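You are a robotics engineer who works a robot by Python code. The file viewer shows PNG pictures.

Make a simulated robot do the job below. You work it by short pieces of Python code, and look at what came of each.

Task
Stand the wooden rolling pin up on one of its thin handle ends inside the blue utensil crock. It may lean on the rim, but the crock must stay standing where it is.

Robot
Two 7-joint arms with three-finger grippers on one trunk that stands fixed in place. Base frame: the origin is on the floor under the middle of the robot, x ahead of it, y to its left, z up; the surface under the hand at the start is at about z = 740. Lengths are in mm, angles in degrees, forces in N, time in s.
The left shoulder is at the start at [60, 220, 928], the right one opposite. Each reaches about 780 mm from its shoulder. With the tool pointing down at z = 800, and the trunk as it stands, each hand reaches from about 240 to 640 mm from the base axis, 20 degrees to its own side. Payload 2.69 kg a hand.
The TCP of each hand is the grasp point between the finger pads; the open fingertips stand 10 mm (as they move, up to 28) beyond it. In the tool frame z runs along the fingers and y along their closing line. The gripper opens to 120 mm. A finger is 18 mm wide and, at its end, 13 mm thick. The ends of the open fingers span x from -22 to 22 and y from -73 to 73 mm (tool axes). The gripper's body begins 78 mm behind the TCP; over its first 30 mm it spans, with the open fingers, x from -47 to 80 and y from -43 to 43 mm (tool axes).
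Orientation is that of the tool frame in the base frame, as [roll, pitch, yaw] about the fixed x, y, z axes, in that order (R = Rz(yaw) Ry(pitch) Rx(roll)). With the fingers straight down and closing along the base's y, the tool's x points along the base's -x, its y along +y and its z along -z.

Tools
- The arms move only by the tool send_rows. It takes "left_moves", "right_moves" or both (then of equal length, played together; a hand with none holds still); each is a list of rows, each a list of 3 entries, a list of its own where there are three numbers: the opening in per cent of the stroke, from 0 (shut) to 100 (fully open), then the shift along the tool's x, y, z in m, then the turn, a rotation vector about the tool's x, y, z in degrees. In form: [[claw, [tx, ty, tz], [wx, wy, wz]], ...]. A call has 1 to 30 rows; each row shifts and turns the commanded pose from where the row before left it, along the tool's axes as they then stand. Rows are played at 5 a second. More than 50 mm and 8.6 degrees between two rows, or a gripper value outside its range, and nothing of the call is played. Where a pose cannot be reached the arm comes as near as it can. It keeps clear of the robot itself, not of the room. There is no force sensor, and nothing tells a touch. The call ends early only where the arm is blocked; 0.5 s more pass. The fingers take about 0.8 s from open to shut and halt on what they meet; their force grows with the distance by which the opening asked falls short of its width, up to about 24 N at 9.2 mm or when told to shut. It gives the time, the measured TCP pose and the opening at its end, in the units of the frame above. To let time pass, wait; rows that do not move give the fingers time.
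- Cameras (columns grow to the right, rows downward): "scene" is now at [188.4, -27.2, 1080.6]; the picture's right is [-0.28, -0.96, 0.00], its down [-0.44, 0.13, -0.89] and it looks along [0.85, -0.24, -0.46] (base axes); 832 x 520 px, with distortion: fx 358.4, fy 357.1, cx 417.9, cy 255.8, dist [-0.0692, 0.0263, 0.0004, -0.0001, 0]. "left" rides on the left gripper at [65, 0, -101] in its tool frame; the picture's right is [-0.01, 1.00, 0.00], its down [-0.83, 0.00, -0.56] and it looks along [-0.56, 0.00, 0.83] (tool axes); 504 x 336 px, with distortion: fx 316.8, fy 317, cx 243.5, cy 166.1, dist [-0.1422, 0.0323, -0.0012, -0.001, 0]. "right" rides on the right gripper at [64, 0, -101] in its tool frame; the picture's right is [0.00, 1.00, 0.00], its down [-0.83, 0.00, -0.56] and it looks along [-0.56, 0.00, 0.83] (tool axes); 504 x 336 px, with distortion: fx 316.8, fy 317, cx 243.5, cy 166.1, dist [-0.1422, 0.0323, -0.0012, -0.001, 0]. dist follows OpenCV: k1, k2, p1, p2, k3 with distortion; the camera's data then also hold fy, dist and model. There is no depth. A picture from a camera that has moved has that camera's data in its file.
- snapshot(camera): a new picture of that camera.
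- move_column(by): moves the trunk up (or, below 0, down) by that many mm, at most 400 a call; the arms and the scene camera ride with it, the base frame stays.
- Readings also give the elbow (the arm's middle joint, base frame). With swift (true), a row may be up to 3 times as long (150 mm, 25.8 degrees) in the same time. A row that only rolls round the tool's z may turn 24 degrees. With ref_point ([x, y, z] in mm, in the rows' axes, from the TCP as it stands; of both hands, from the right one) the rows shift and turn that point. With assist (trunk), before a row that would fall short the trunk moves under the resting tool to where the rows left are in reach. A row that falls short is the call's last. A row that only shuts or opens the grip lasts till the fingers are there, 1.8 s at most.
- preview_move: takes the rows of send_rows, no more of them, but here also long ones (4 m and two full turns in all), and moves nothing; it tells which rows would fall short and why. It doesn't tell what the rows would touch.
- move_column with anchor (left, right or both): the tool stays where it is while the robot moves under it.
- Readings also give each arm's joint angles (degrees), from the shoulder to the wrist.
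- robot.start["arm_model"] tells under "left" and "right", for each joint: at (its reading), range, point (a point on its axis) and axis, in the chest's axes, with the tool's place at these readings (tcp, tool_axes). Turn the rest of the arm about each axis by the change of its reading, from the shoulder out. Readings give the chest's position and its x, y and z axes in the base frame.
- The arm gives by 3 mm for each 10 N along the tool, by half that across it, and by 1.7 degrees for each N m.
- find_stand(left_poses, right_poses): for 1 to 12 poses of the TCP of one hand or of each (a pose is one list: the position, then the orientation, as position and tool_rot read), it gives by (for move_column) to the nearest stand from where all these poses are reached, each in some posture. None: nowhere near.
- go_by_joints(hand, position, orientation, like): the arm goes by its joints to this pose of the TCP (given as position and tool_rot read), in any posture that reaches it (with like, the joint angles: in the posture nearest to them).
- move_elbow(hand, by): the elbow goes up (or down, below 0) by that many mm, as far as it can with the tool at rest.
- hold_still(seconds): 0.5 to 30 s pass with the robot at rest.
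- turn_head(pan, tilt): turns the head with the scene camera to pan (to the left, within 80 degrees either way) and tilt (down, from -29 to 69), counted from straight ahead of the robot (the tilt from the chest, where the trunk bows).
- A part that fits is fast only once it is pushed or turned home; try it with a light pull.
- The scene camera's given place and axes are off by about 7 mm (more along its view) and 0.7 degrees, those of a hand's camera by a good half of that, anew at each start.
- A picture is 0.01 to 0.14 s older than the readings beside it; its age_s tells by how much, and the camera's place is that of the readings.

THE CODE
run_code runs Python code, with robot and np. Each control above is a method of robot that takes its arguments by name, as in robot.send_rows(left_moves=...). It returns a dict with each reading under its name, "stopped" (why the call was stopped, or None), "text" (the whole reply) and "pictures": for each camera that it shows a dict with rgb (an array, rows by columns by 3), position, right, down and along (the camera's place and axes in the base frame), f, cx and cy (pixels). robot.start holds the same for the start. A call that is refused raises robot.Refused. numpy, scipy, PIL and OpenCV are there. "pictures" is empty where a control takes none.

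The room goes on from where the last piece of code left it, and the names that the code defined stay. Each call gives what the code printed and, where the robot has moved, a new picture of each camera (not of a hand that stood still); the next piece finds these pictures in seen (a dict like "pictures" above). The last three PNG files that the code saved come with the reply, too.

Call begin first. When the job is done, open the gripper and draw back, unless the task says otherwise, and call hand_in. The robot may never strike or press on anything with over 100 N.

Request:
begin()

```text
The code runs in /workdir/runs/start0.
t: 0.0
left_position: [393.6, 100.6, 1014.5]
left_tool_rot: [179.9, 0.0, -179.9]
left_finger_gap: 119.9
left_joint angles: [169.6, 22.5, 80.2, 78.8, -46.9, -107.8, 59.2]
left_elbow: [246.6, 305.5, 1137.0]
right_position: [431.4, -300.7, 1028.4]
right_tool_rot: [180.0, -0.1, 180.0]
right_finger_gap: 120.0
right_joint angles: [169.6, -22.2, -75.0, 67.8, 49.4, -111.3, -47.3]
right_elbow: [247.4, -133.1, 1134.6]
trunk travel left (down, up): [-300.0, 138.0]
chest position: [43.0, 0.2, 936.9]
chest axes: [[0.8607, -0.0002, -0.5091], [0.0002, 1.0, 0.0], [0.5091, -0.0001, 0.8607]]
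head pan, tilt: [-16.0, 27.3]
at 0 s; pictures: scene, right, left
```

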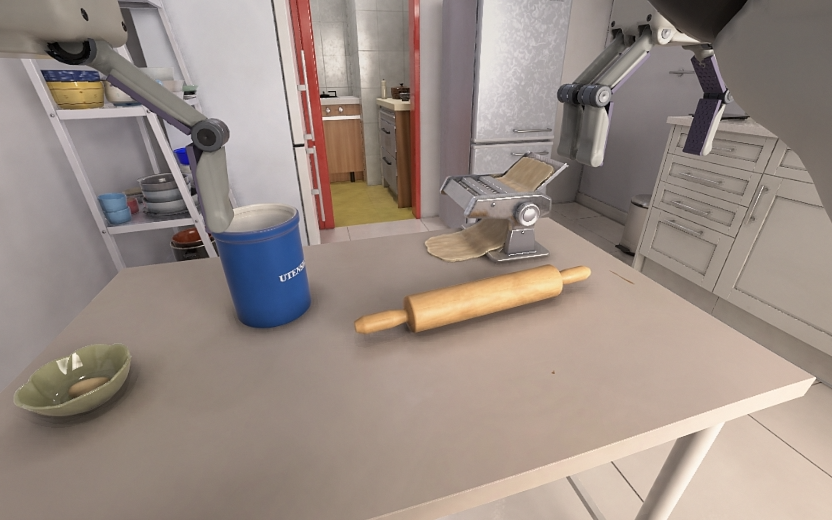

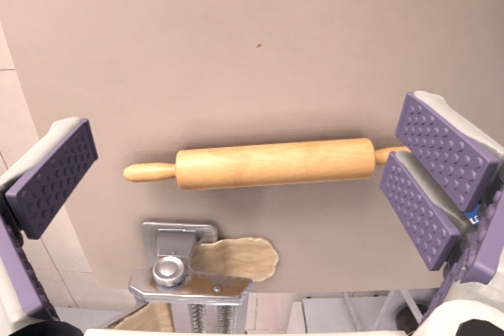

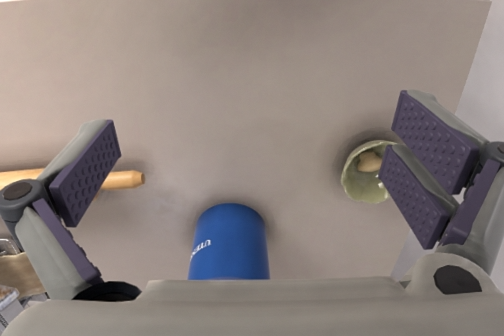

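```python
import cv2, numpy as np
from PIL import Image
from scipy.spatial.transform import Rotation as Rot
S=robot.start
print(S.keys())
for k,v in S['pictures'].items():
    print(k,{a:b for a,b in v.items() if a!='rgb'})
print(S['arm_model'])
for k,v in S['pictures'].items():
    im=Image.fromarray(v['rgb']); s=2 if k=='scene' else 3
    im.resize((im.width*s,im.height*s),Image.LANCZOS).save(f'{k}_big.png')
```

```text
dict_keys(['stopped', 'text', 't', 'left_position', 'left_tool_rot', 'left_finger_gap', 'left_joint angles', 'left_elbow', 'right_position', 'right_tool_rot', 'right_finger_gap', 'right_joint angles', 'right_elbow', 'trunk travel left (down, up)', 'chest position', 'chest axes', 'head pan, tilt', 'pictures', 'arm_model'])
scene {'position': array([ 188.4,  -27.2, 1080.6]), 'right': array([-0.2754, -0.9613,  0.    ]), 'down': array([-0.4406,  0.1262, -0.8888]), 'along': array([ 0.8544, -0.2448, -0.4584]), 'f': 358.4, 'cx': 417.9, 'cy': 255.8, 'fy': 357.1, 'dist': array([-0.0692,  0.0263,  0.0004, -0.0001,  0.    ]), 'model': 'radial', 'age_s': 0.086}
right {'position': array([ 365.8, -301.1, 1129.5]), 'right': array([-5.2e-03,  1.0e+00, -2.0e-04]), 'down': array([0.8313, 0.0044, 0.556 ]), 'along': array([ 0.556 ,  0.0028, -0.8313]), 'f': 316.8, 'cx': 243.5, 'cy': 166.1, 'fy': 317.0, 'dist': array([-0.1422,  0.0323, -0.0012, -0.001 ,  0.    ]), 'model': 'radial', 'age_s': 0.098}
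left {'position': array([ 329.8,  102.5, 1116.1]), 'right': array([5.3e-03, 1.0e+00, 5.0e-04]), 'down': array([ 0.8311, -0.0046,  0.5561]), 'along': array([ 0.5561, -0.0025, -0.8311]), 'f': 316.8, 'cx': 243.5, 'cy': 166.1, 'fy': 317.0, 'dist': array([-0.1422,  0.0323, -0.0012, -0.001 ,  0.    ]), 'model': 'radial', 'age_s': 0.095}
{'left': {'at': [169.6, 22.48, 80.19, 78.77, -46.94, -107.75, 59.24], 'range': [[-66.0, 170.0], [-23.0, 147.0], [-147.0, 147.0], [2.0, 144.0], [-164.0, 164.0], [-115.0, 115.0], [-172.0, 172.0]], 'point': [[20.0, 154.2, 0.0], [20.0, 220.2, 0.0], [34.6, 253.6, 79.4], [75.3, 305.8, 274.3], [101.3, 251.0, 341.5], [149.5, 101.4, 434.8], [177.5, 101.4, 387.5]], 'axis': [[0.0, -1.0, 0.0], [-0.9836, 0.0, 0.1806], [-0.1668, -0.3824, -0.9088], [0.9574, 0.1575, -0.242], [-0.2637, 0.8186, -0.5103], [-0.7397, -0.5111, -0.4377], [-0.5092, 0.0, 0.8606]], 'slides': [False, False, False, False, False, False, False], 'tcp': [261.7, 101.4, 245.1], 'tool_axes': [[-0.8606, 0.0003, -0.5092], [0.0003, 1.0, 0.0002], [0.5092, 0.0, -0.8606]]}, 'right': {'at': [169.6, -22.23, -75.04, 67.75, 49.45, -111.26, -47.27], 'range': [[-66.0, 170.0], [-23.0, 147.0], [-147.0, 147.0], [2.0, 144.0], [-164.0, 164.0], [-115.0, 115.0], [-172.0, 172.0]], 'point': [[20.0, -154.2, 0.0], [20.0, -220.2, 0.0], [34.6, -187.2, 79.5], [77.7, -135.4, 274.0], [109.6, -174.8, 349.0], [175.3, -299.9, 465.0], [203.3, -299.9, 417.7]], 'axis': [[0.0, -1.0, 0.0], [0.9836, 0.0, -0.1806], [0.1672, 0.3783, 0.9105], [0.9326, 0.2389, -0.2705], [0.3593, -0.6845, 0.6343], [-0.6319, -0.6786, -0.3744], [0.5097, 0.0, -0.8603]], 'slides': [False, False, False, False, False, False, False], 'tcp': [287.6, -299.9, 275.4], 'tool_axes': [[-0.8603, -0.0002, -0.5097], [-0.0002, 1.0, -0.0001], [0.5097, 0.0, -0.8603]]}}
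at 0 s; pictures: scene_big.png, right_big.png, left_big.png
```

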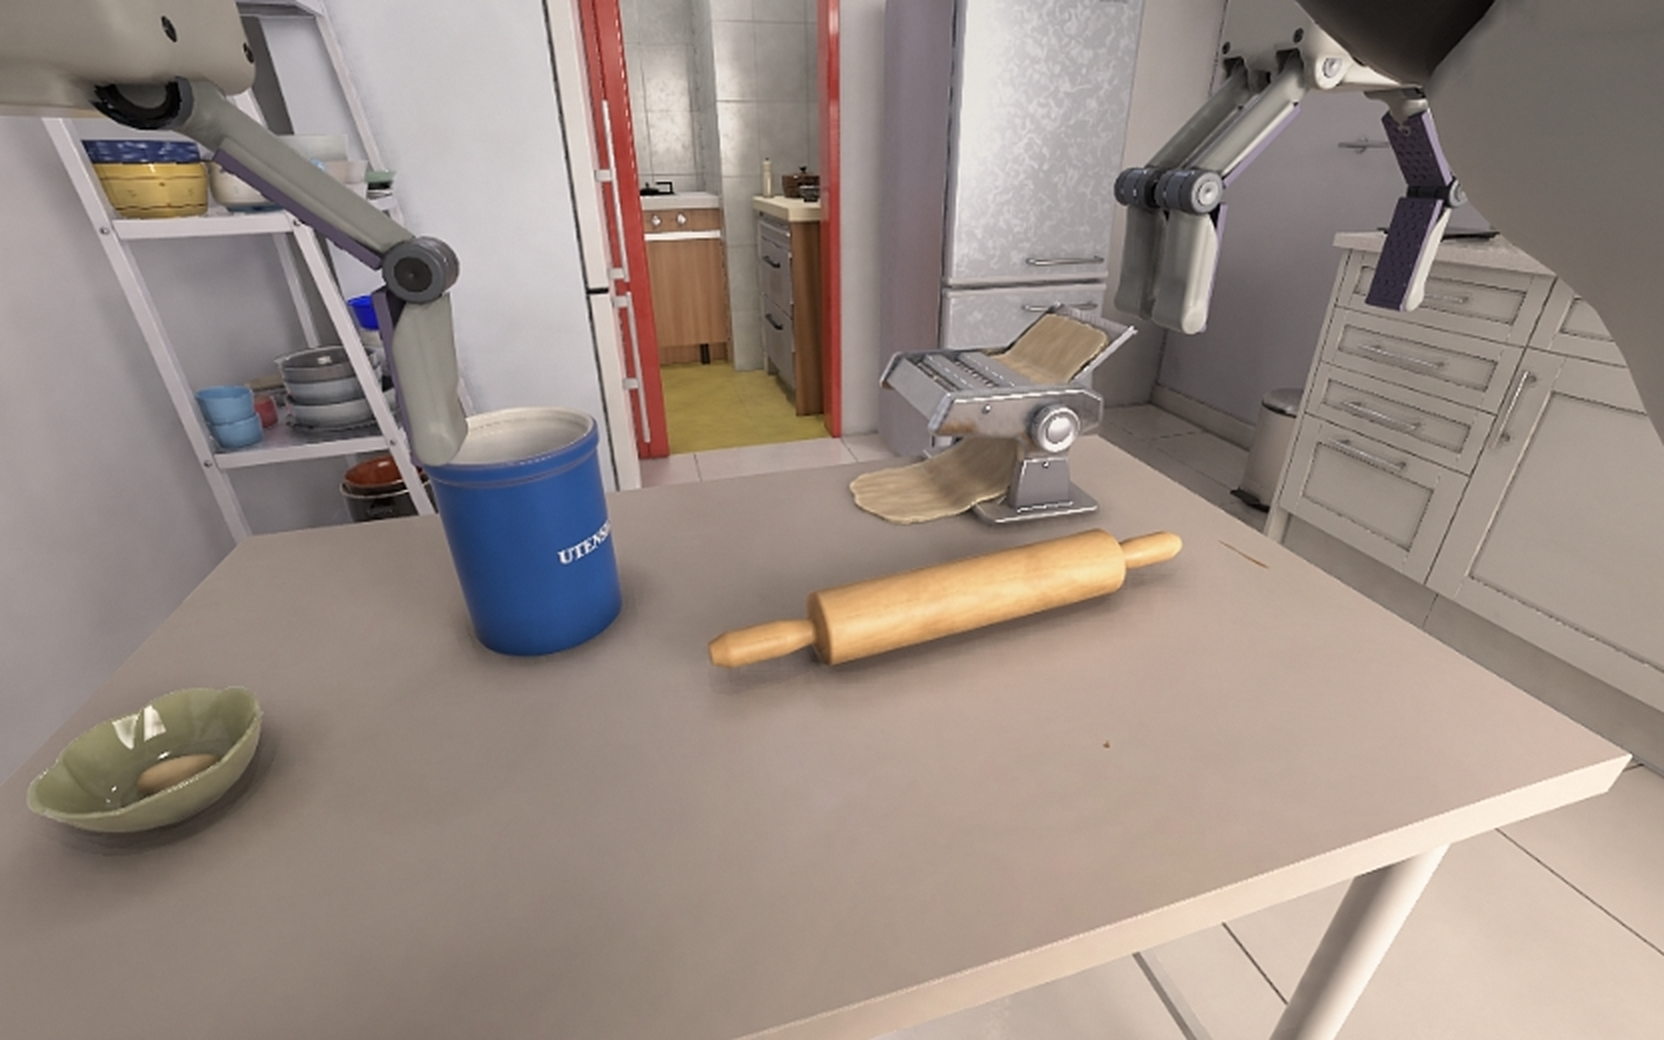

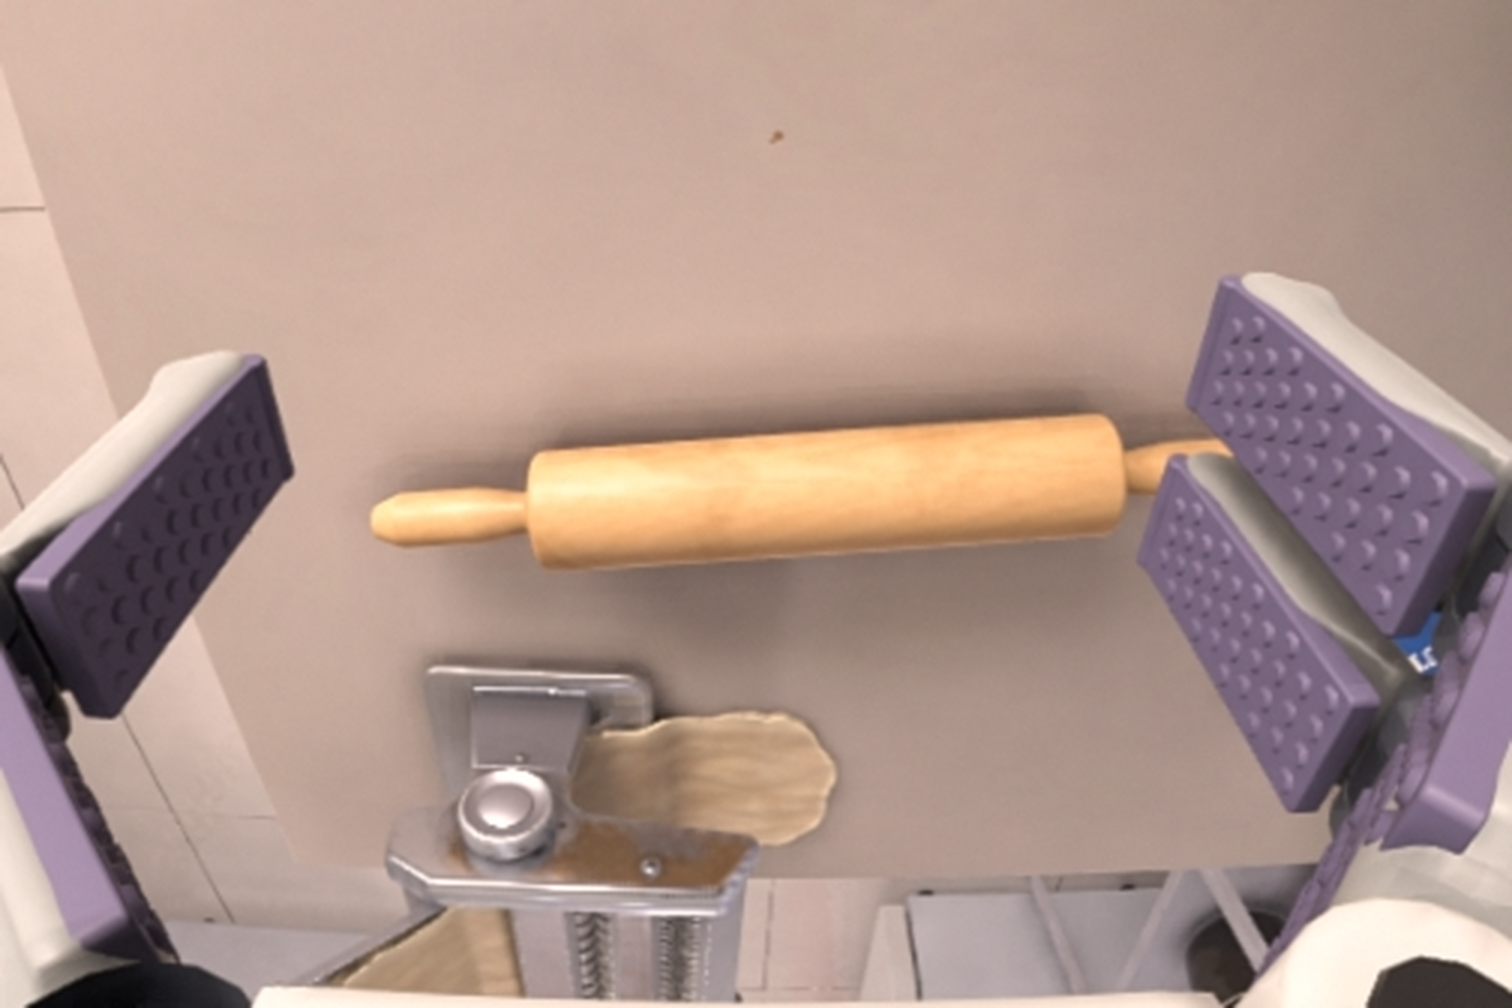

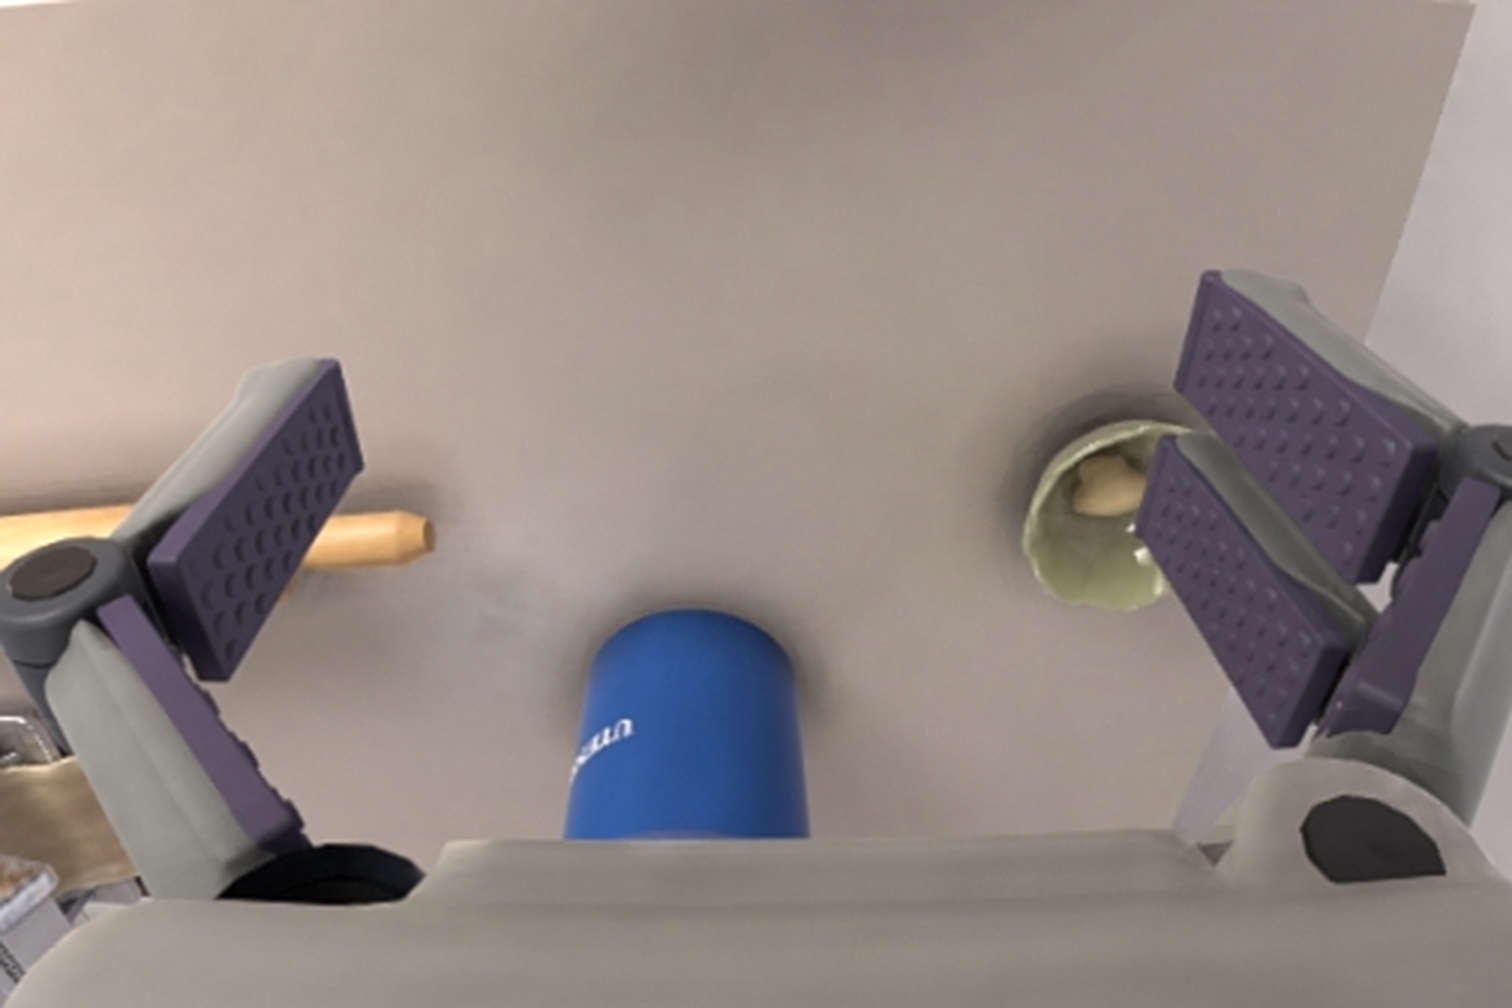

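```python
def KD(c): return np.array([[c['f'],0,c['cx']],[0,c['fy'],c['cy']],[0,0,1.]]), np.array(c['dist'],float)
def ray(c,u,v):
    K,D=KD(c)
    p=cv2.undistortPointsIter(np.array([[[u,v]]],float),K,D,None,None,(3,100,1e-9))[0,0]
    d=p[0]*np.array(c['right'])+p[1]*np.array(c['down'])+np.array(c['along'])
    return np.array(c['position'],float),d/np.linalg.norm(d)
def onz(c,u,v,z):
    o,d=ray(c,u,v); return o+d*(z-o[2])/d[2]
def proj(c,P):
    K,D=KD(c); P=np.atleast_2d(P)-c['position']
    Q=np.stack([P@c['right'],P@c['down'],P@c['along']],1)
    return cv2.projectPoints(Q,np.zeros(3),np.zeros(3),K,D)[0][:,0]
def tri(*obs):
    A=np.zeros((3,3));b=np.zeros(3);rs=[]
    for c,u,v in obs:
        o,d=ray(c,u,v);M=np.eye(3)-np.outer(d,d);A+=M;b+=M@o;rs.append((o,M))
    P=np.linalg.solve(A,b)
    return P,[round(float(np.linalg.norm(M@(P-o))),1) for o,M in rs]
np.set_printoptions(precision=1,suppress=True)
P0=S['pictures'];sc,rc,lc=P0['scene'],P0['right'],P0['left']
def b(x,y,s): return ((x+.5)/s-.5,(y+.5)/s-.5)
print('crumb',tri((sc,*b(1106,744,2)),(rc,*b(777,136,3))))
print('right tip',tri((sc,*b(1180,543,2)),(rc,*b(372,521,3))))
print('left tip',tri((sc,*b(714,652,2)),(lc,*b(428,535,3))))
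print('barrel right',tri((sc,*b(1118,560,2)),(rc,*b(530,510,3))))
print('barrel left',tri((sc,*b(820,628,2)),(rc,*b(1122,473,3))))
print('knob',tri((sc,*b(1058,429,2)),(rc,*b(506,806,3))))
for z in (740,):
    print('crock base front L',onz(lc,*b(692,610,3),z))
    print('crock base scene',[onz(sc,*b(x,y,2),z) for x,y in [(476,636),(500,652),(535,656),(580,645),(610,625),(621,603)]])
    print('table',[onz(sc,*b(x,y,2),z) for x,y in [(1630,756),(740,1038),(243,538),(1098,437)]])
    print('bowl',onz(sc,*b(150,790,2),z+10))
```

```text
crumb (array([ 452.7, -281.1,  748. ]), [3.1, 3.1])
right tip (array([ 621.2, -467.5,  771.3]), [2.7, 2.7])
left tip (array([595.9, -49.5, 757.1]), [7.7, 7.7])
barrel right (array([ 609.5, -391.4,  775.1]), [0.2, 0.2])
barrel left (array([ 582.8, -127.5,  780.7]), [1.4, 1.4])
knob (array([ 742.3, -407.2,  839.2]), [2.6, 2.6])
crock base front L [650.3  80.6 740. ]
crock base scene [array([696.3, 121.9, 740. ]), array([669.9, 100.8, 740. ]), array([657.7,  74.3, 740. ]), array([662.7,  41.6, 740. ]), array([683.3,  18.9, 740. ]), array([712.9,   9.8, 740. ])]
table [array([ 354.3, -604.3,  740. ]), array([356. , -31.9, 740. ]), array([932.9, 378.6, 740. ]), array([ 936.7, -600.5,  740. ])]
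bowl [571.9 283.1 750. ]
at 0 s; pictures: none, as the robot has not moved
```

```python
last=dict(S)
def RM(rpy): return Rot.from_euler('xyz',rpy,degrees=True).as_matrix()
def RPY(R): return Rot.from_matrix(R).as_euler('xyz',degrees=True)
def pose(h,r=None):
    r=r or last
    return np.array(r[h+'_position'],float),RM(r[h+'_tool_rot'])
def rv(axis,deg):
    a=np.array(axis,float);return Rot.from_rotvec(a/np.linalg.norm(a)*np.radians(deg)).as_matrix()
def frame(z,x):
    z=np.array(z,float);z/=np.linalg.norm(z);x=np.array(x,float);x-=z*(x@z);x/=np.linalg.norm(x)
    return np.stack([x,np.cross(z,x),z],1)
def interp(a,b_,step=25,ang=5,ease=False):
    (p,R),(q,Q)=a,b_
    w=Rot.from_matrix(R.T@Q).as_rotvec()
    n=max(1,int(np.ceil(max(np.linalg.norm(q-p)/step,np.degrees(np.linalg.norm(w))/ang)*(1.5 if ease else 1))))
    ts=np.arange(1,n+1)/n
    if ease: ts=ts*ts*(3-2*ts)
    return [(p+(q-p)*t,R@Rot.from_rotvec(w*t).as_matrix()) for t in ts]
def torows(a,ps,claw):
    rows=[];p,R=a
    for q,Q in ps:
        rows.append([float(claw),[float(x) for x in R.T@(q-p)/1000],[float(x) for x in Rot.from_matrix(R.T@Q).as_rotvec(degrees=True)]]);p,R=q,Q
    return rows
def upd(r):
    last.update({k:v for k,v in r.items()});return r
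def show(h):
    print(h,last[h+'_position'],last[h+'_tool_rot'],'gap',last[h+'_finger_gap'],'j',last[h+'_joint angles'],'el',last[h+'_elbow'],'stop',last['stopped'])
def go(h,q,Q,claw,step=25,ang=5,ease=True,preview=False,start=None,**kw):
    a=start or pose(h);q=np.array(q,float)
    ps=interp(a,(q,Q),step,ang,ease);rows=torows(a,ps,claw)
    if preview:
        if len(rows)>30:
            rows=torows(a,interp(a,(q,Q),step*len(rows)/25,ang*len(rows)/25),claw)
        r=robot.preview_move(**{h+'_moves':rows});print(r['text']);return r
    for i in range(0,len(rows),30):
        r=upd(robot.send_rows(**{h+'_moves':rows[i:i+30]},**kw))
        if r['stopped']: print(r['text']);break
    show(h);return r
def PP(p,R): return [[float(x) for x in p],[float(x) for x in RPY(R)]]
Rg=frame([0,0,-1],[-0.06,1,0])
def Rup(az,tilt=0): 
    a=np.radians(az);return frame([np.cos(a),np.sin(a),0],[0,0,1])
def fs(h,ps):
    try:
        r=robot.find_stand(**{h+'_poses':[list(p[0])+list(p[1]) for p in ps]});return r['text']
    except robot.Refused as e: return 'REF '+str(e)
print(fs('right',[PP([597,-260,775],Rg),PP([597,-260,900],Rg)]))
for az in (10,30,50,70,90):
    print(az,fs('right',[PP([712,72,1190],Rup(az)),PP([712,72,980],Rup(az))]))
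go('left',[600,90,1080],pose('left')[1],100,preview=True)
go('right',[597,-260,900],Rg,100,preview=True)
```

```text
by: None
code3:52: UserWarning: Gimbal lock detected. Setting third angle to zero since it is not possible to uniquely determine all angles.
  print(az,fs('right',[PP([712,72,1190],Rup(az)),PP([712,72,980],Rup(az))]))
10 by: None
30 by: None
50 by: None
70 by: None
90 by: None
left hand would fall short: row 7, 8, 9, 10, 11, 12, 13 (row 7: joint 1, 6 at its end (1 is at the shoulder); short by 9.0 mm and 0.0 degrees; no clear posture reaches the last pose from here; with assist the robot looks for a place from which the rows are in reach)
right hand would fall short: row 23, 25 (row 23: the arm is stretched; short by 6.0 mm and 2.0 degrees; no clear posture reaches the last pose from here; it does with the tool turned by [1.0, -15.0, 0.0] degrees about the base axes; with assist the robot looks for a place from which the rows are in reach)
at 0 s; pictures: scene
```

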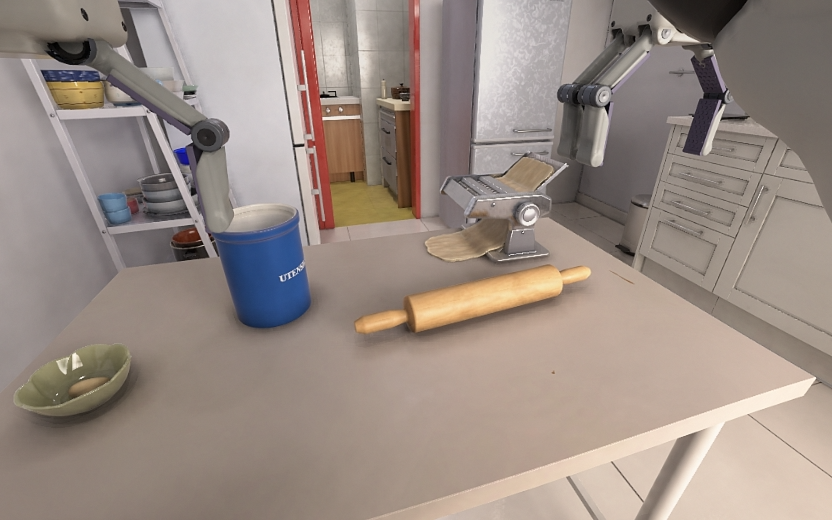

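```python
import warnings;warnings.filterwarnings('ignore')
from scipy.optimize import least_squares
AM=S['arm_model']
def chest(r=None):
    r=r or last
    return np.array(r['chest position'],float),np.array(r['chest axes'],float).T
def fk(h,q,ch=None,full=False):
    m=AM[h];T=np.eye(3);t=np.zeros(3);pts=[]
    for i in range(7):
        a=np.array(m['axis'][i]);p=np.array(m['point'][i]);pts.append(T@p+t)
        Ri=rv(a,q[i]-m['at'][i]);t=t+T@(p-Ri@p);T=T@Ri
    cp,cR=ch or chest()
    P=cp+cR@(T@np.array(m['tcp'])+t);R=cR@T@np.array(m['tool_axes']).T
    if full: return P,R,[cp+cR@x for x in pts]
    return P,R
for h in('left','right'):
    P,R,pts=fk(h,S[h+'_joint angles'],full=True);print(P,RPY(R),np.array(pts))
def ik(h,p,R,q0,ch=None,reg=0.02):
    lo,hi=np.array(AM[h]['range']).T;q0=np.clip(q0,lo+.01,hi-.01)
    def f(q):
        P,Q=fk(h,q,ch);return np.r_[P-p,5*Rot.from_matrix(R.T@Q).as_rotvec(degrees=True),reg*(q-q0)]
    s=least_squares(f,q0,bounds=(lo,hi));return s.x,np.linalg.norm(s.fun[:6])
for p in ([597,-260,775],[597,-260,850],[570,-260,775],[550,-260,775]):
    print(p,fs('right',[PP(p,Rg)]))
for t in (5,10,15,20):
    print('tilt',t,fs('right',[PP([597,-260,775],rv([0,1,0],-t)@Rg)]))
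for z in (980,1050,1120,1190):
  for az in (10,30,50):
    print(z,az,fs('right',[PP([712,72,z],Rup(az))]),fs('left',[PP([712,72,z],Rup(az-40))]))
```

```text
[ 392.7  101.7 1014.6] [180.   -0.1 179.9] [[  60.2  154.4  926.7]
 [  60.3  220.4  926.7]
 [ 113.2  253.8  987.6]
 [ 247.5  306.1 1134.6]
 [ 304.1  251.2 1179.2]
 [ 393.   101.6 1235. ]
 [ 392.9  101.6 1180. ]]
[ 430.4 -299.9 1027.2] [179.9  -0.  180. ] [[  60.2 -154.   926.7]
 [  60.2 -220.   926.7]
 [ 113.2 -187.1  987.7]
 [ 249.4 -135.4 1133.2]
 [ 315.  -174.9 1181.4]
 [ 430.6 -300.2 1247.6]
 [ 430.5 -300.1 1192.6]]
[597, -260, 775] by: None
[597, -260, 850] by: None
[570, -260, 775] by: 0.0
[550, -260, 775] by: 0.0
tilt 5 by: 0.0
tilt 10 by: 0.0
tilt 15 by: 0.0
tilt 20 by: 0.0
980 10 by: 0.0 by: 0.0
980 30 by: 0.0 by: 0.0
980 50 by: 0.0 by: 0.0
1050 10 by: 0.0 by: 0.0
1050 30 by: 0.0 by: 0.0
1050 50 by: None by: 0.0
1120 10 by: None by: 0.0
1120 30 by: 0.0 by: 0.0
1120 50 by: None by: 0.0
1190 10 by: None by: 100.0
1190 30 by: None by: 100.0
1190 50 by: None by: 100.0
at 0 s; pictures: scene
```

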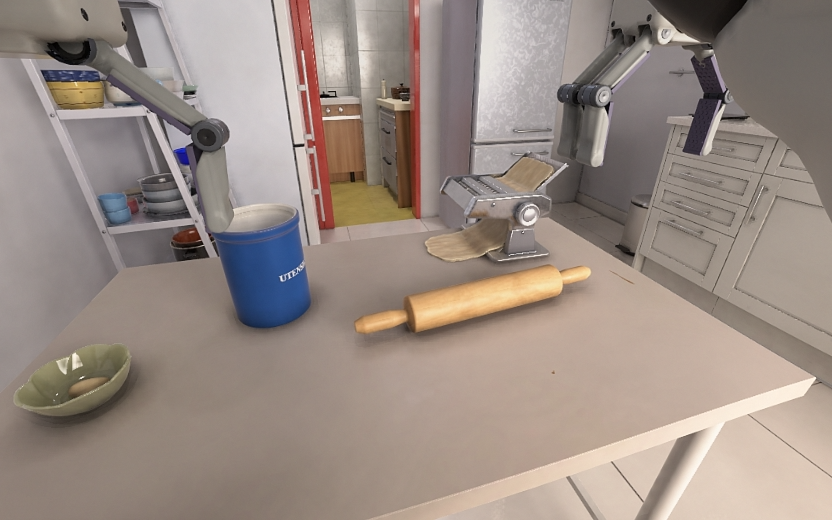

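```python
p,R=pose('left')
R1=rv([0,0,1],-90)@R;R2=rv([0,0,1],-179)@R
def Rlook(az,down):
    a,d=np.radians([az,down]);return frame([np.cos(a)*np.cos(d),np.sin(a)*np.cos(d),-np.sin(d)],[np.cos(a)*np.sin(d),np.sin(a)*np.sin(d),np.cos(d)])
tgt=(np.array([640,110,1050.]),Rlook(-15,35))
ps=interp((p,R),(p,R1),50,23)+interp((p,R1),(p,R2),50,23)+interp((p,R2),tgt,25,5)
q=np.array(last['left_joint angles'])
for a in ps:
    q,e=ik('left',*a,q);print(q,round(e,1))
rows=torows((p,R),ps,100);print(len(rows))
print(robot.preview_move(left_moves=rows)['text'])
```

```text
[ 166.7   22.6   84.7   78.6  -49.6 -109.9   38.8] 0.0
[ 164.    22.7   89.    78.6  -52.1 -112.    18.2] 0.0
[ 161.3   22.7   93.3   78.6  -54.5 -114.    -2.6] 0.0
[ 160.1   22.7   95.2   78.7  -55.5 -115.   -24.3] 0.0
[ 160.1   22.7   95.2   78.7  -55.5 -115.   -46.5] 0.0
[ 160.1   22.7   95.3   78.7  -55.5 -115.   -68.8] 0.0
[ 160.1   22.7   95.3   78.7  -55.5 -115.   -91. ] 0.0
[ 160.1   22.7   95.2   78.6  -55.5 -115.  -113.3] 0.0
[ 160.2   22.7   95.    77.6  -60.  -112.9 -117.3] 0.0
[ 160.2   22.8   94.8   76.8  -64.2 -110.4 -121. ] 0.0
[ 160.    23.1   94.6   76.3  -68.3 -107.4 -124.3] 0.0
[ 159.7   23.6   94.3   76.1  -72.1 -104.  -127.3] 0.0
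[ 159.2   24.1   94.    76.   -75.8 -100.3 -130. ] 0.0
[ 158.5   24.7   93.7   76.1  -79.3  -96.3 -132.4] 0.0
[ 157.7   25.4   93.5   76.2  -82.8  -92.  -134.6] 0.0
[ 156.7   26.    93.2   76.3  -86.2  -87.5 -136.5] 0.0
[ 155.5   26.7   92.9   76.2  -89.5  -82.8 -138.4] 0.0
[ 154.1   27.2   92.7   76.   -92.9  -77.7 -140. ] 0.0
[ 152.6   27.7   92.4   75.4  -96.1  -72.5 -141.6] 0.0
[ 150.9   28.    92.2   74.5  -99.3  -67.  -143.2] 0.0
20
every row is in reach
at 0 s; pictures: scene
```

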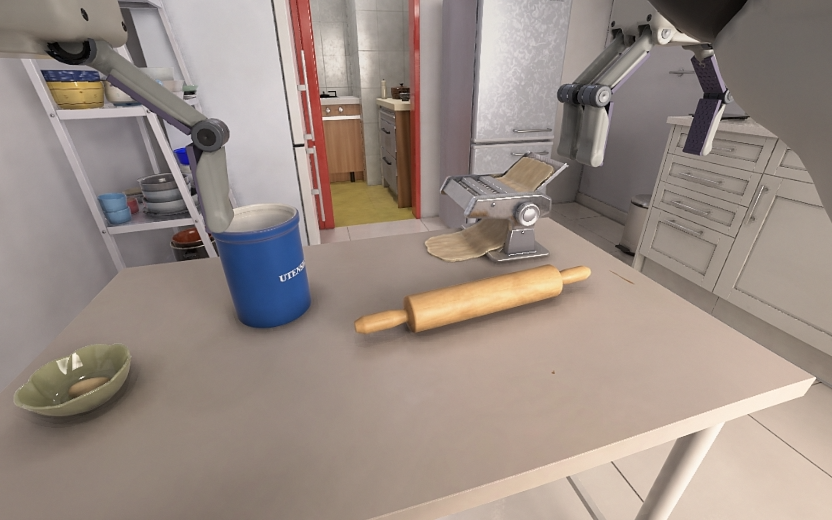

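```python
r=upd(robot.send_rows(left_moves=rows));print(r['text'])
def big(c,name,s=3,box=None):
    im=Image.fromarray(c['rgb'])
    if box: im=im.crop(box)
    im.resize((im.width*s,im.height*s),Image.LANCZOS).save(name+'.png')
L1=robot.snapshot(camera='left')['pictures']['left'];big(L1,'L1')
SC1=robot.snapshot(camera='scene')['pictures']['scene'];big(SC1,'SC1',6,(180,180,360,350))
```

```text
t: 4.5
left_position: [639.3, 112.7, 1051.4]
left_tool_rot: [179.8, -54.9, -15.1]
left_finger_gap: 119.9
left_joint angles: [151.1, 28.5, 92.3, 74.5, -98.7, -67.1, -143.8]
left_elbow: [291.5, 334.6, 1066.0]
right_position: [431.3, -300.7, 1028.5]
right_tool_rot: [180.0, 0.0, 180.0]
right_finger_gap: 120.0
right_joint angles: [169.7, -22.2, -75.1, 67.7, 49.4, -111.3, -47.3]
right_elbow: [250.7, -138.2, 1132.9]
left joints allow a turn about the tool's z of: [30.0, -320.0]
trunk travel left (down, up): [-300.0, 138.0]
chest position: [43.0, 0.2, 936.5]
chest axes: [[0.8604, 0.0, -0.5096], [0.0, 1.0, 0.0], [0.5096, 0.0, 0.8604]]
head pan, tilt: [-16.0, 27.3]
at 5 s; pictures: scene, left, L1.png, SC1.png
```

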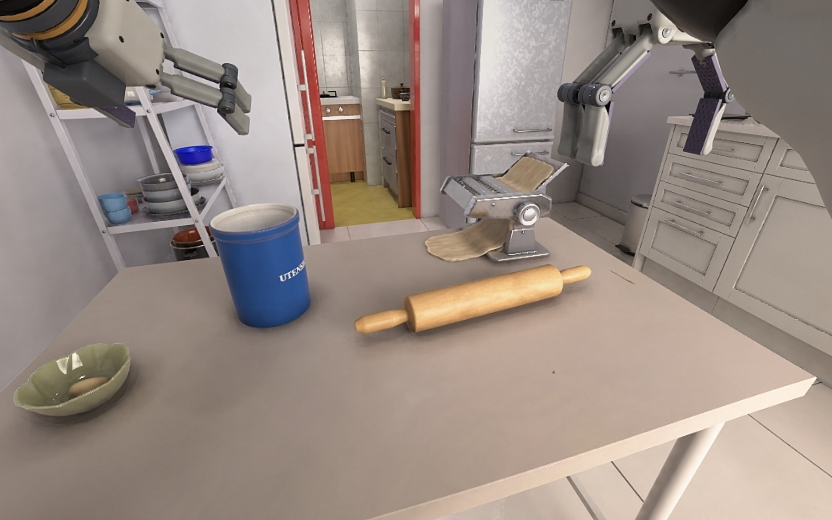

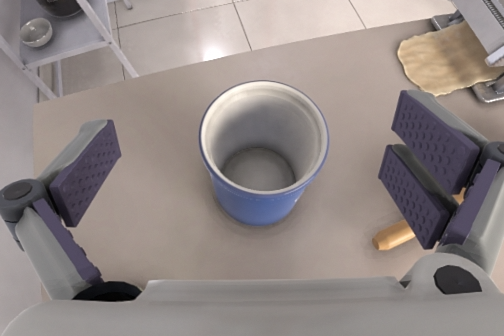

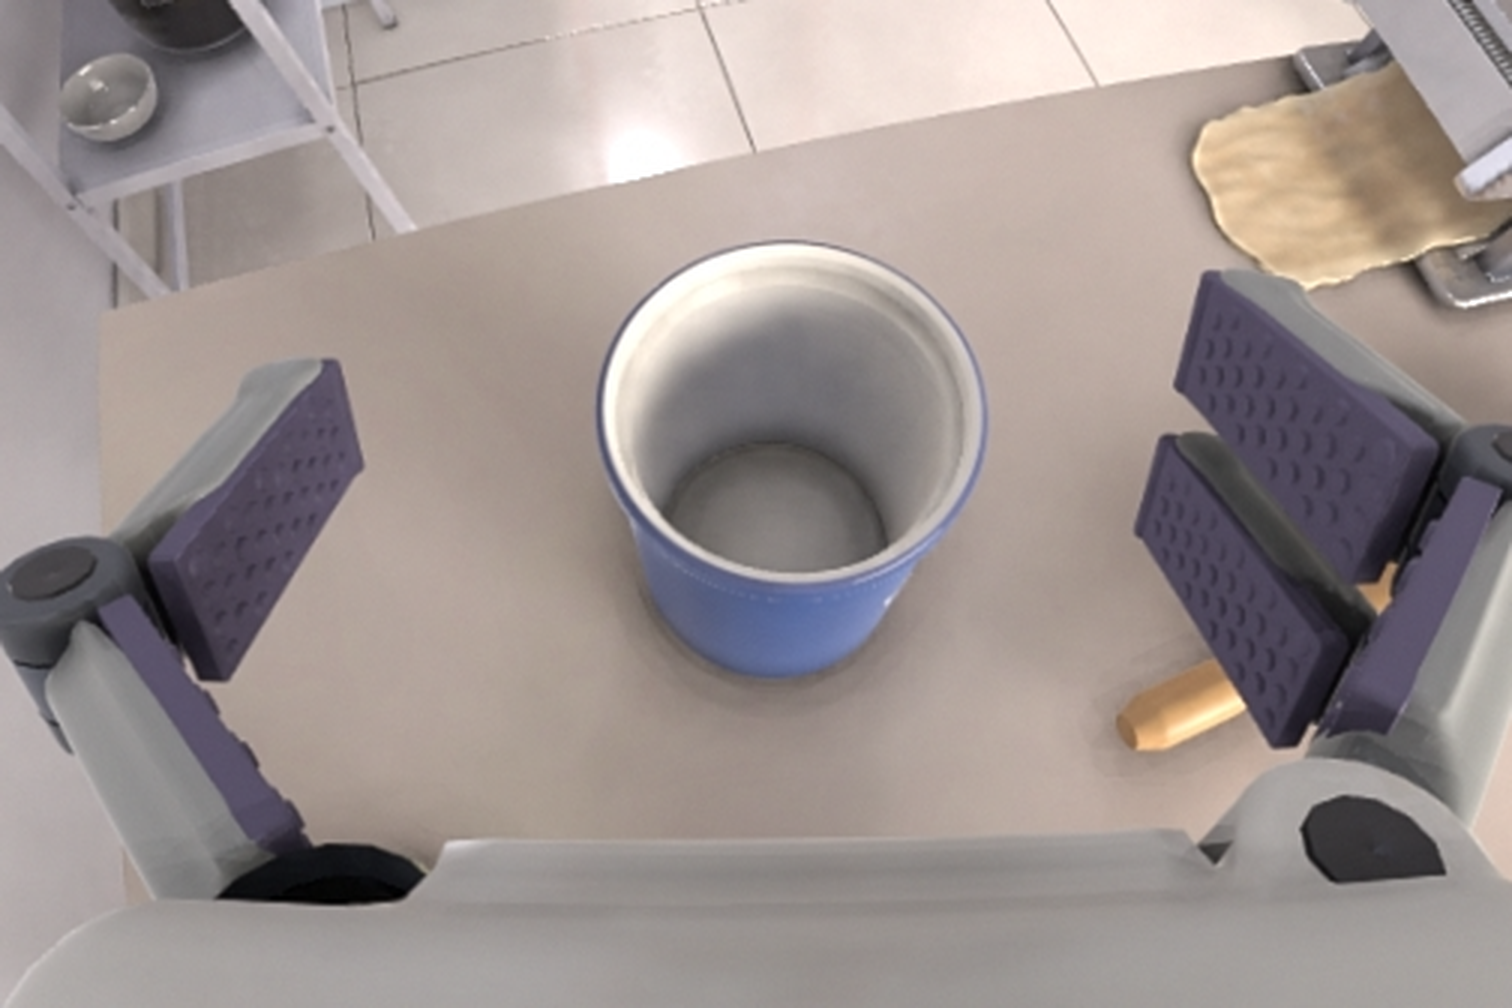

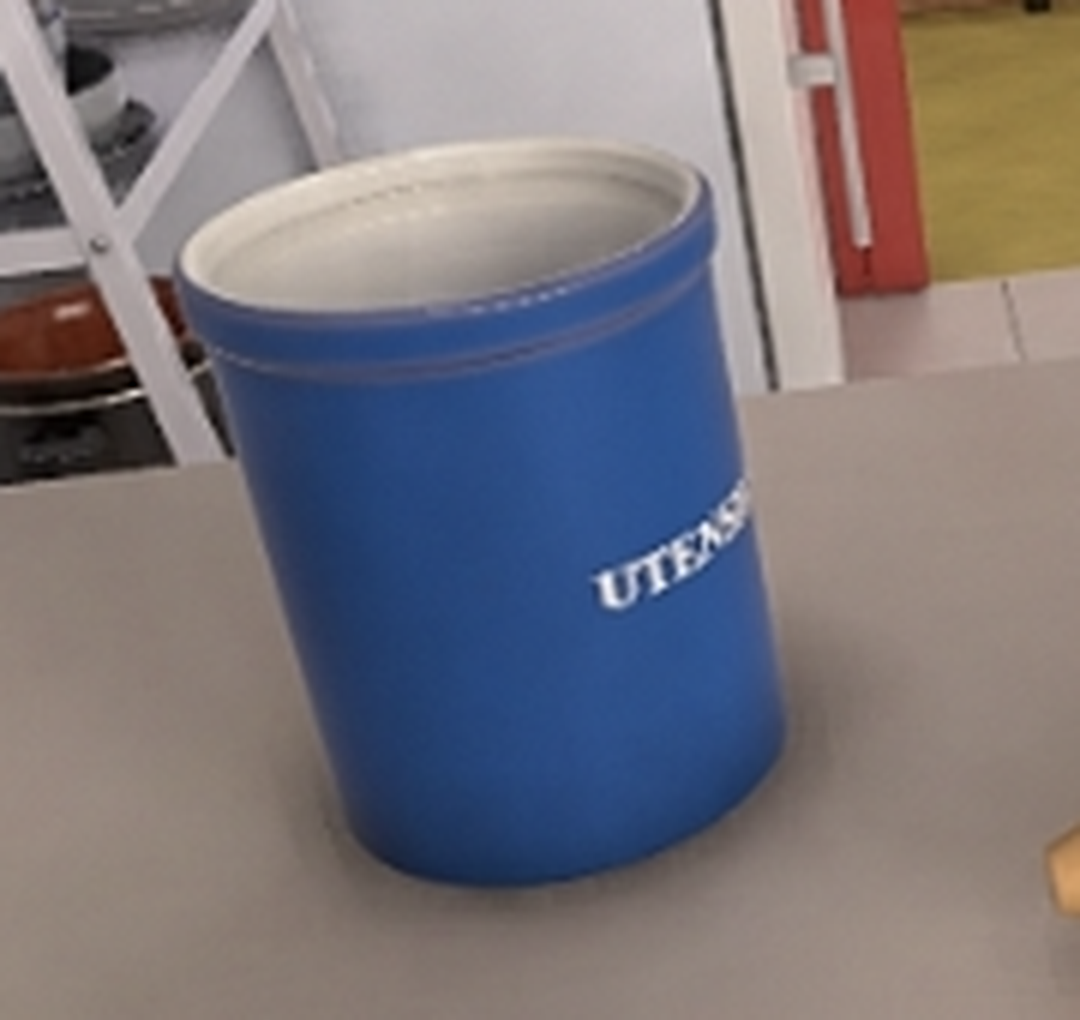

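```python
print('wall foot',onz(L1,*b(114,210,3),0),onz(L1,*b(113,300,3),0))
print('table corner',tri((L1,*b(100,313,3)),(sc,*b(243,538,2))))
print('left tip',tri((L1,*b(1127,731,3)),(lc,*b(428,535,3))),tri((L1,*b(1127,731,3)),(sc,*b(714,652,2))))
tgt=(np.array([540,270,1040.]),Rlook(-42,12))
q=np.array(last['left_joint angles'])
for a in interp(pose('left'),tgt,40,8):
    q,e=ik('left',*a,q);print(q,round(e,1),fk('left',q,full=True)[2][3],fk('left',q,full=True)[2][5])
go('left',*tgt,100,preview=True)
```

```text
wall foot [1777.5  837.5    0. ] [1597.6  836.5    0. ]
table corner (array([966.5, 399.3, 724.8]), [2.1, 2.1])
left tip (array([599. , -51.1, 746. ]), [4.1, 4.1]) (array([599.7, -52.7, 759.4]), [2.8, 2.8])
[ 149.2   40.    94.6   86.   -98.   -61.5 -147.1] 0.0 [ 271.2  385.8 1043.6] [ 442.3  212.7 1161. ]
[ 146.5   50.5   97.2   93.8  -94.7  -55.4 -153.9] 0.0 [ 245.1  427.1 1019.7] [ 422.2  264.5 1142.9]
[ 142.9   60.   100.2   98.5  -87.6  -49.5 -164.7] 0.0 [215.6 458.6 995.2] [ 405.2  315.5 1124.2]
[ 116.    63.4  133.5  103.3  -89.9  -55.5 -172. ] 12.8 [210.1 471.6 933.6] [ 383.2  353.8 1104.6]
[ 102.7   68.5  147.   110.   -88.8  -52.2 -172. ] 44.5 [182.9 485.6 911.6] [ 354.1  372.4 1087.5]
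left hand would fall short: row 9, 10, 11 (row 9: joint 7 at its end (1 is at the shoulder); short by 19.0 mm and 4.0 degrees; another posture of the arm reaches the last pose; with assist the robot looks for a place from which the rows are in reach)
at 5 s; pictures: scene
```

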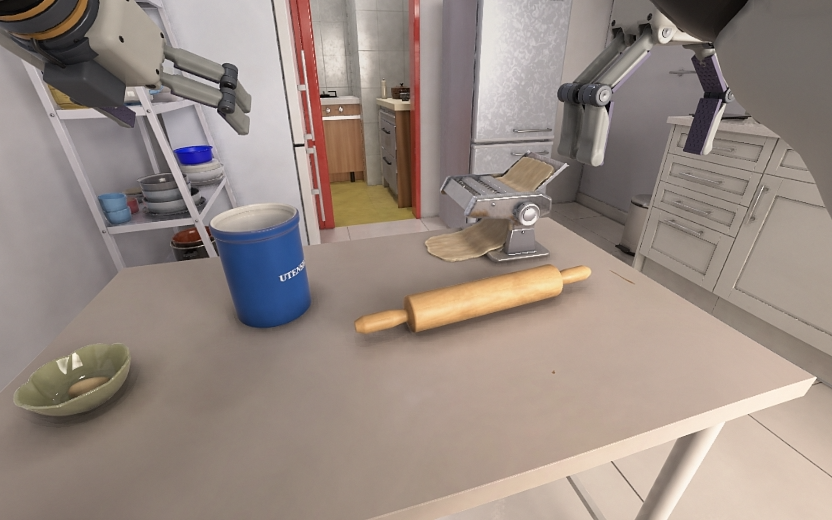

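```python
Ctool=np.array([[0,1,0],[-0.831,0,-0.556],[-0.556,0,0.831]]).T  # cols right, down, along in tool
def campose(cp,at,roll):
    cp=np.array(cp,float);al=np.array(at,float)-cp;al/=np.linalg.norm(al)
    ri=np.cross(al,[0,0,1]);ri/=np.linalg.norm(ri);dn=np.cross(al,ri)
    C=rv(al,roll)@np.stack([ri,dn,al],1);R=C@Ctool.T
    R=Rot.from_matrix(R).as_matrix()
    return cp-R@np.array([65,0,-101.]),R
for roll in (-20,-35,-50):
    tgt=campose([590,300,1130],[700,60,880],roll)
    q=np.array(last['left_joint angles'])
    for a in interp(pose('left'),tgt,40,8): q,e=ik('left',*a,q)
    print(roll,tgt[0],tgt[1][:,2]*100,q,round(e,1),fk('left',q,full=True)[2][3],fk('left',q,full=True)[2][5])
tgt=campose([590,300,1130],[700,60,880],-35)
r=go('left',*tgt,100,preview=True)
if 'every row' in r['text']:
    go('left',*tgt,100)
    L2=robot.snapshot(camera='left')['pictures']['left'];big(L2,'L2')
```

```text
-20 [ 627.6  219.8 1048.9] [ 57.4 -79.6 -19.2] [ 108.6   46.3  147.    88.1  -88.7  -60.2 -172. ] 66.0 [272.7 420.5 905.1] [ 447.9  346.6 1097.2]
-35 [ 628.   220.1 1048.7] [ 67.2 -70.  -24.1] [ 111.5   43.7  147.    78.1  -87.3  -64.6 -172. ] 10.4 [282.4 410.4 914.7] [ 471.5  366.7 1102.8]
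-50 [ 628.2  220.6 1048.4] [ 74.1 -59.5 -31.2] [ 134.5   53.4  107.8   79.8  -73.6  -49.  -155.7] 0.0 [247.7 438.2 981.5] [ 464.8  351.6 1117.1]
left hand would fall short: row 10 (row 10: joint 7 at its end (1 is at the shoulder); short by 5.0 mm and 2.0 degrees; another posture of the arm reaches the last pose; with assist the robot looks for a place from which the rows are in reach)
at 5 s; pictures: scene
```

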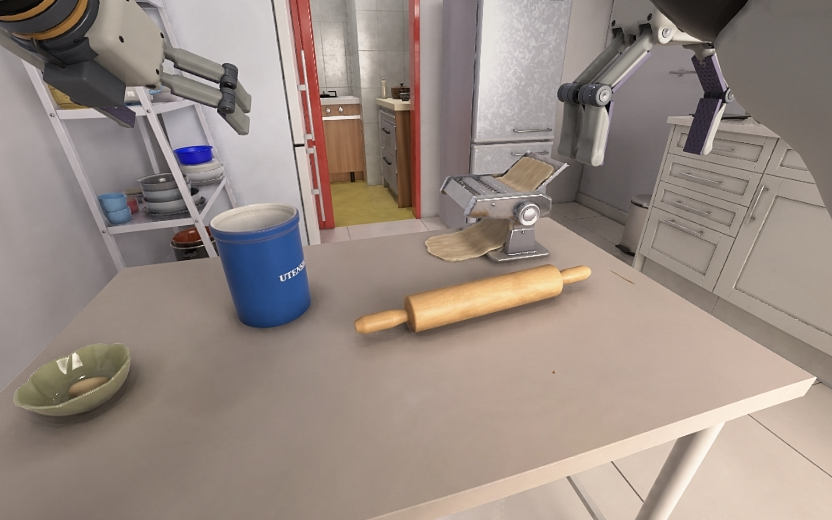

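```python
tgt=campose([600,330,1120],[700,60,880],-60)
r=go('left',*tgt,100,preview=True)
if 'every row' in r['text']:
    go('left',*tgt,100)
    L2=robot.snapshot(camera='left')['pictures']['left'];big(L2,'L2')
```

```text
every row is in reach
left [633.4, 239.0, 1042.8] [115.5, -42.6, 33.3] gap 119.9 j [131.5, 54.0, 110.6, 76.9, -71.8, -50.8, -152.1] el [247.9, 441.2, 977.7] stop None
at 8 s; pictures: scene, left, L2.png
```

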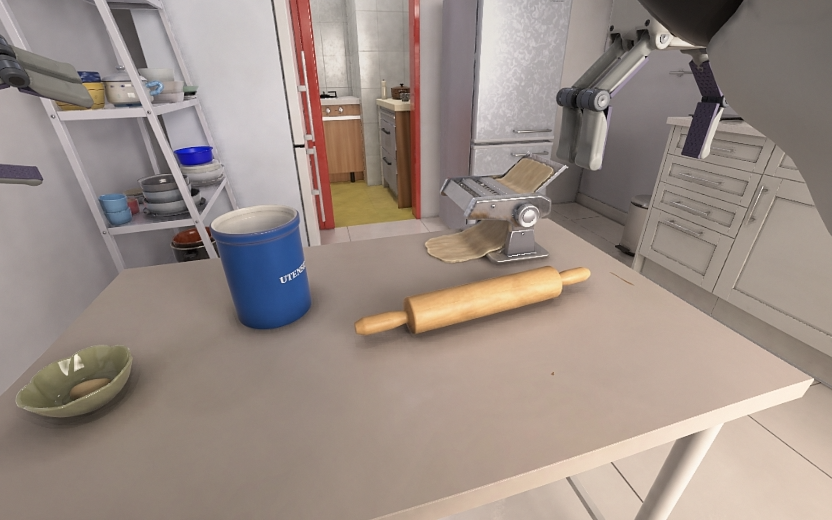

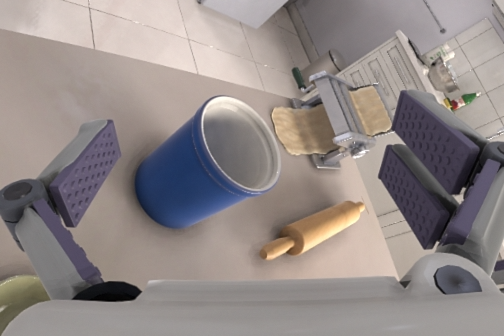

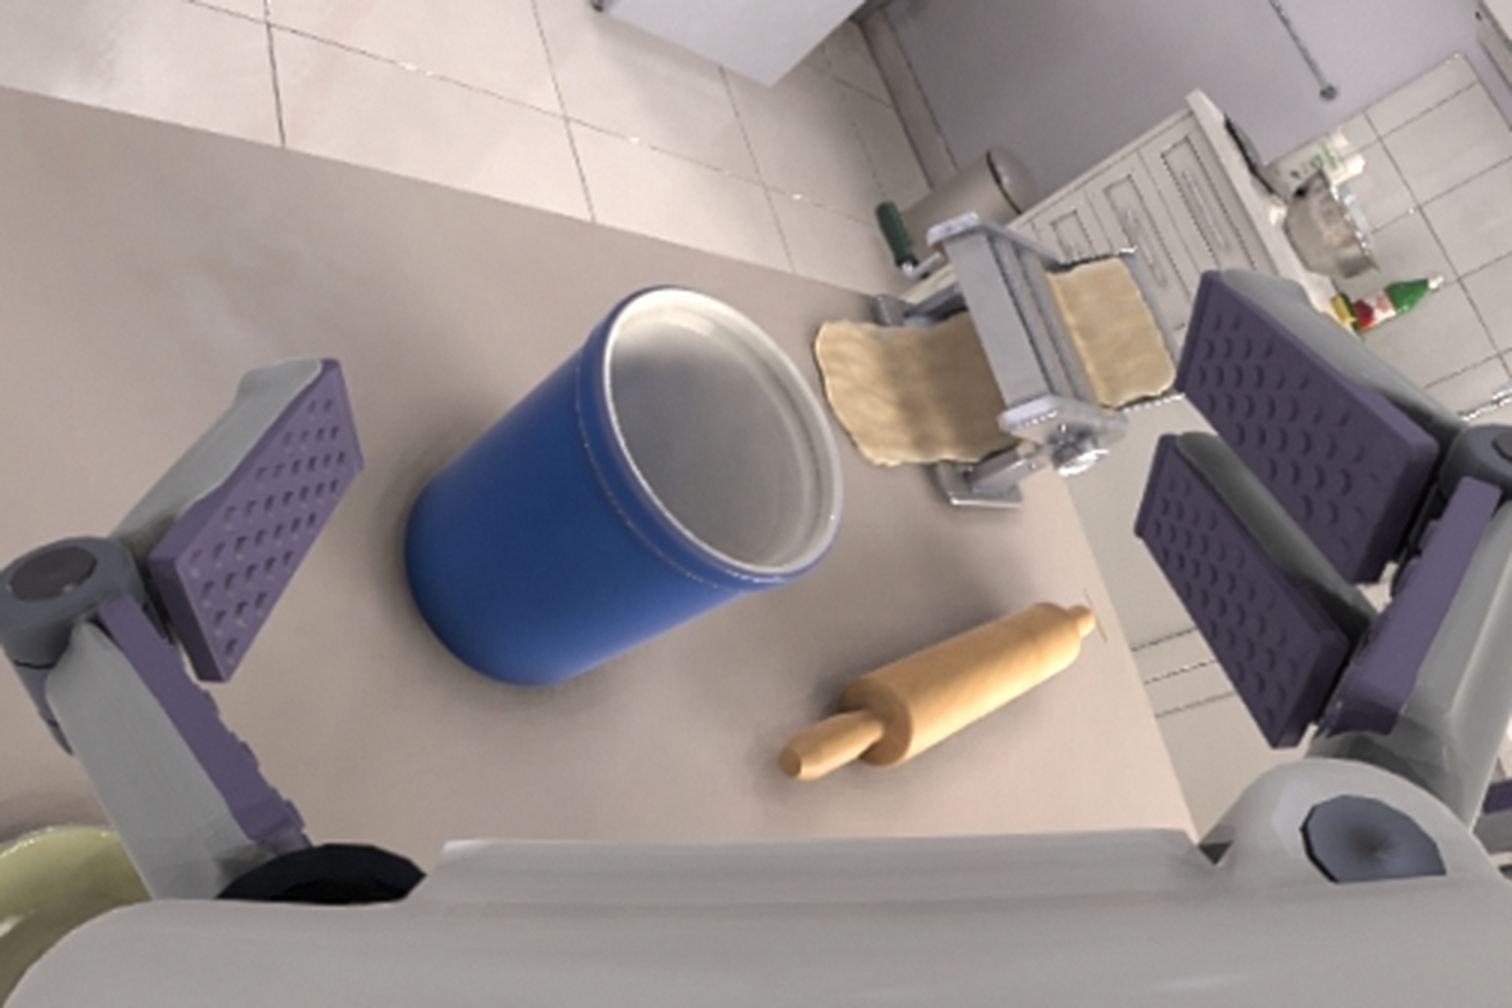

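```python
p,R=pose('right')
Ra=rv([0,0,1],-86)@R
Rpre=rv([0,1,0],-15)@Ra
tgt=(np.array([565,-240,930.]),Rpre)
ps=interp((p,R),(p,Ra),50,15)+interp((p,Ra),tgt,20,5,True)
q=np.array(last['right_joint angles'])
for a in ps[::3]+ps[-1:]:
    q,e=ik('right',*a,q);print(q,round(e,1))
rows=torows((p,R),ps,100);print(len(rows))
t=robot.preview_move(right_moves=rows)['text'];print(t)
if 'every row' in t:
    r=upd(robot.send_rows(right_moves=rows));print(r['text'])
    R1=robot.snapshot(camera='right')['pictures']['right'];big(R1,'R1')
    SC2=robot.snapshot(camera='scene')['pictures']['scene']
```

```text
[ 167.7  -22.5  -77.5   67.8   51.2 -112.1  -33.9] 0.0
[ 164.1  -23.   -84.2   67.9   55.4 -115.     6.7] 0.0
[ 165.2  -23.   -81.8   68.    54.3 -113.7   36.4] 0.0
[ 169.7  -23.   -68.4   69.    50.4 -104.4   43.1] 0.0
[170.  -23.  -58.8  69.2  50.6 -94.2  49.2] 1.0
[168.8 -23.  -51.4  69.   51.2 -84.1  53.7] 0.0
[166.7 -23.  -48.7  67.8  52.3 -78.7  55.8] 0.0
[166.6 -23.  -48.5  67.7  52.4 -78.3  55.9] 0.0
20
every row is in reach
t: 12.0
left_position: [631.7, 239.5, 1043.3]
left_tool_rot: [115.5, -42.6, 33.3]
left_finger_gap: 119.9
left_joint angles: [132.2, 53.8, 110.7, 76.5, -71.9, -51.3, -151.9]
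left_elbow: [249.7, 438.4, 975.2]
right_position: [565.1, -240.1, 931.7]
right_tool_rot: [164.8, 1.0, 93.9]
right_finger_gap: 120.0
right_joint angles: [166.5, -23.8, -50.5, 67.9, 54.1, -79.5, 55.4]
right_elbow: [261.6, -122.6, 1111.8]
right joints allow a turn about the tool's z of: [110.0, -230.0]
trunk travel left (down, up): [-300.0, 138.0]
chest position: [42.8, 1.2, 939.0]
chest axes: [[0.8606, 0.0, -0.5092], [0.0, 1.0, -0.0001], [0.5092, 0.0, 0.8606]]
head pan, tilt: [-16.0, 27.3]
at 12 s; pictures: scene, right, R1.png
```

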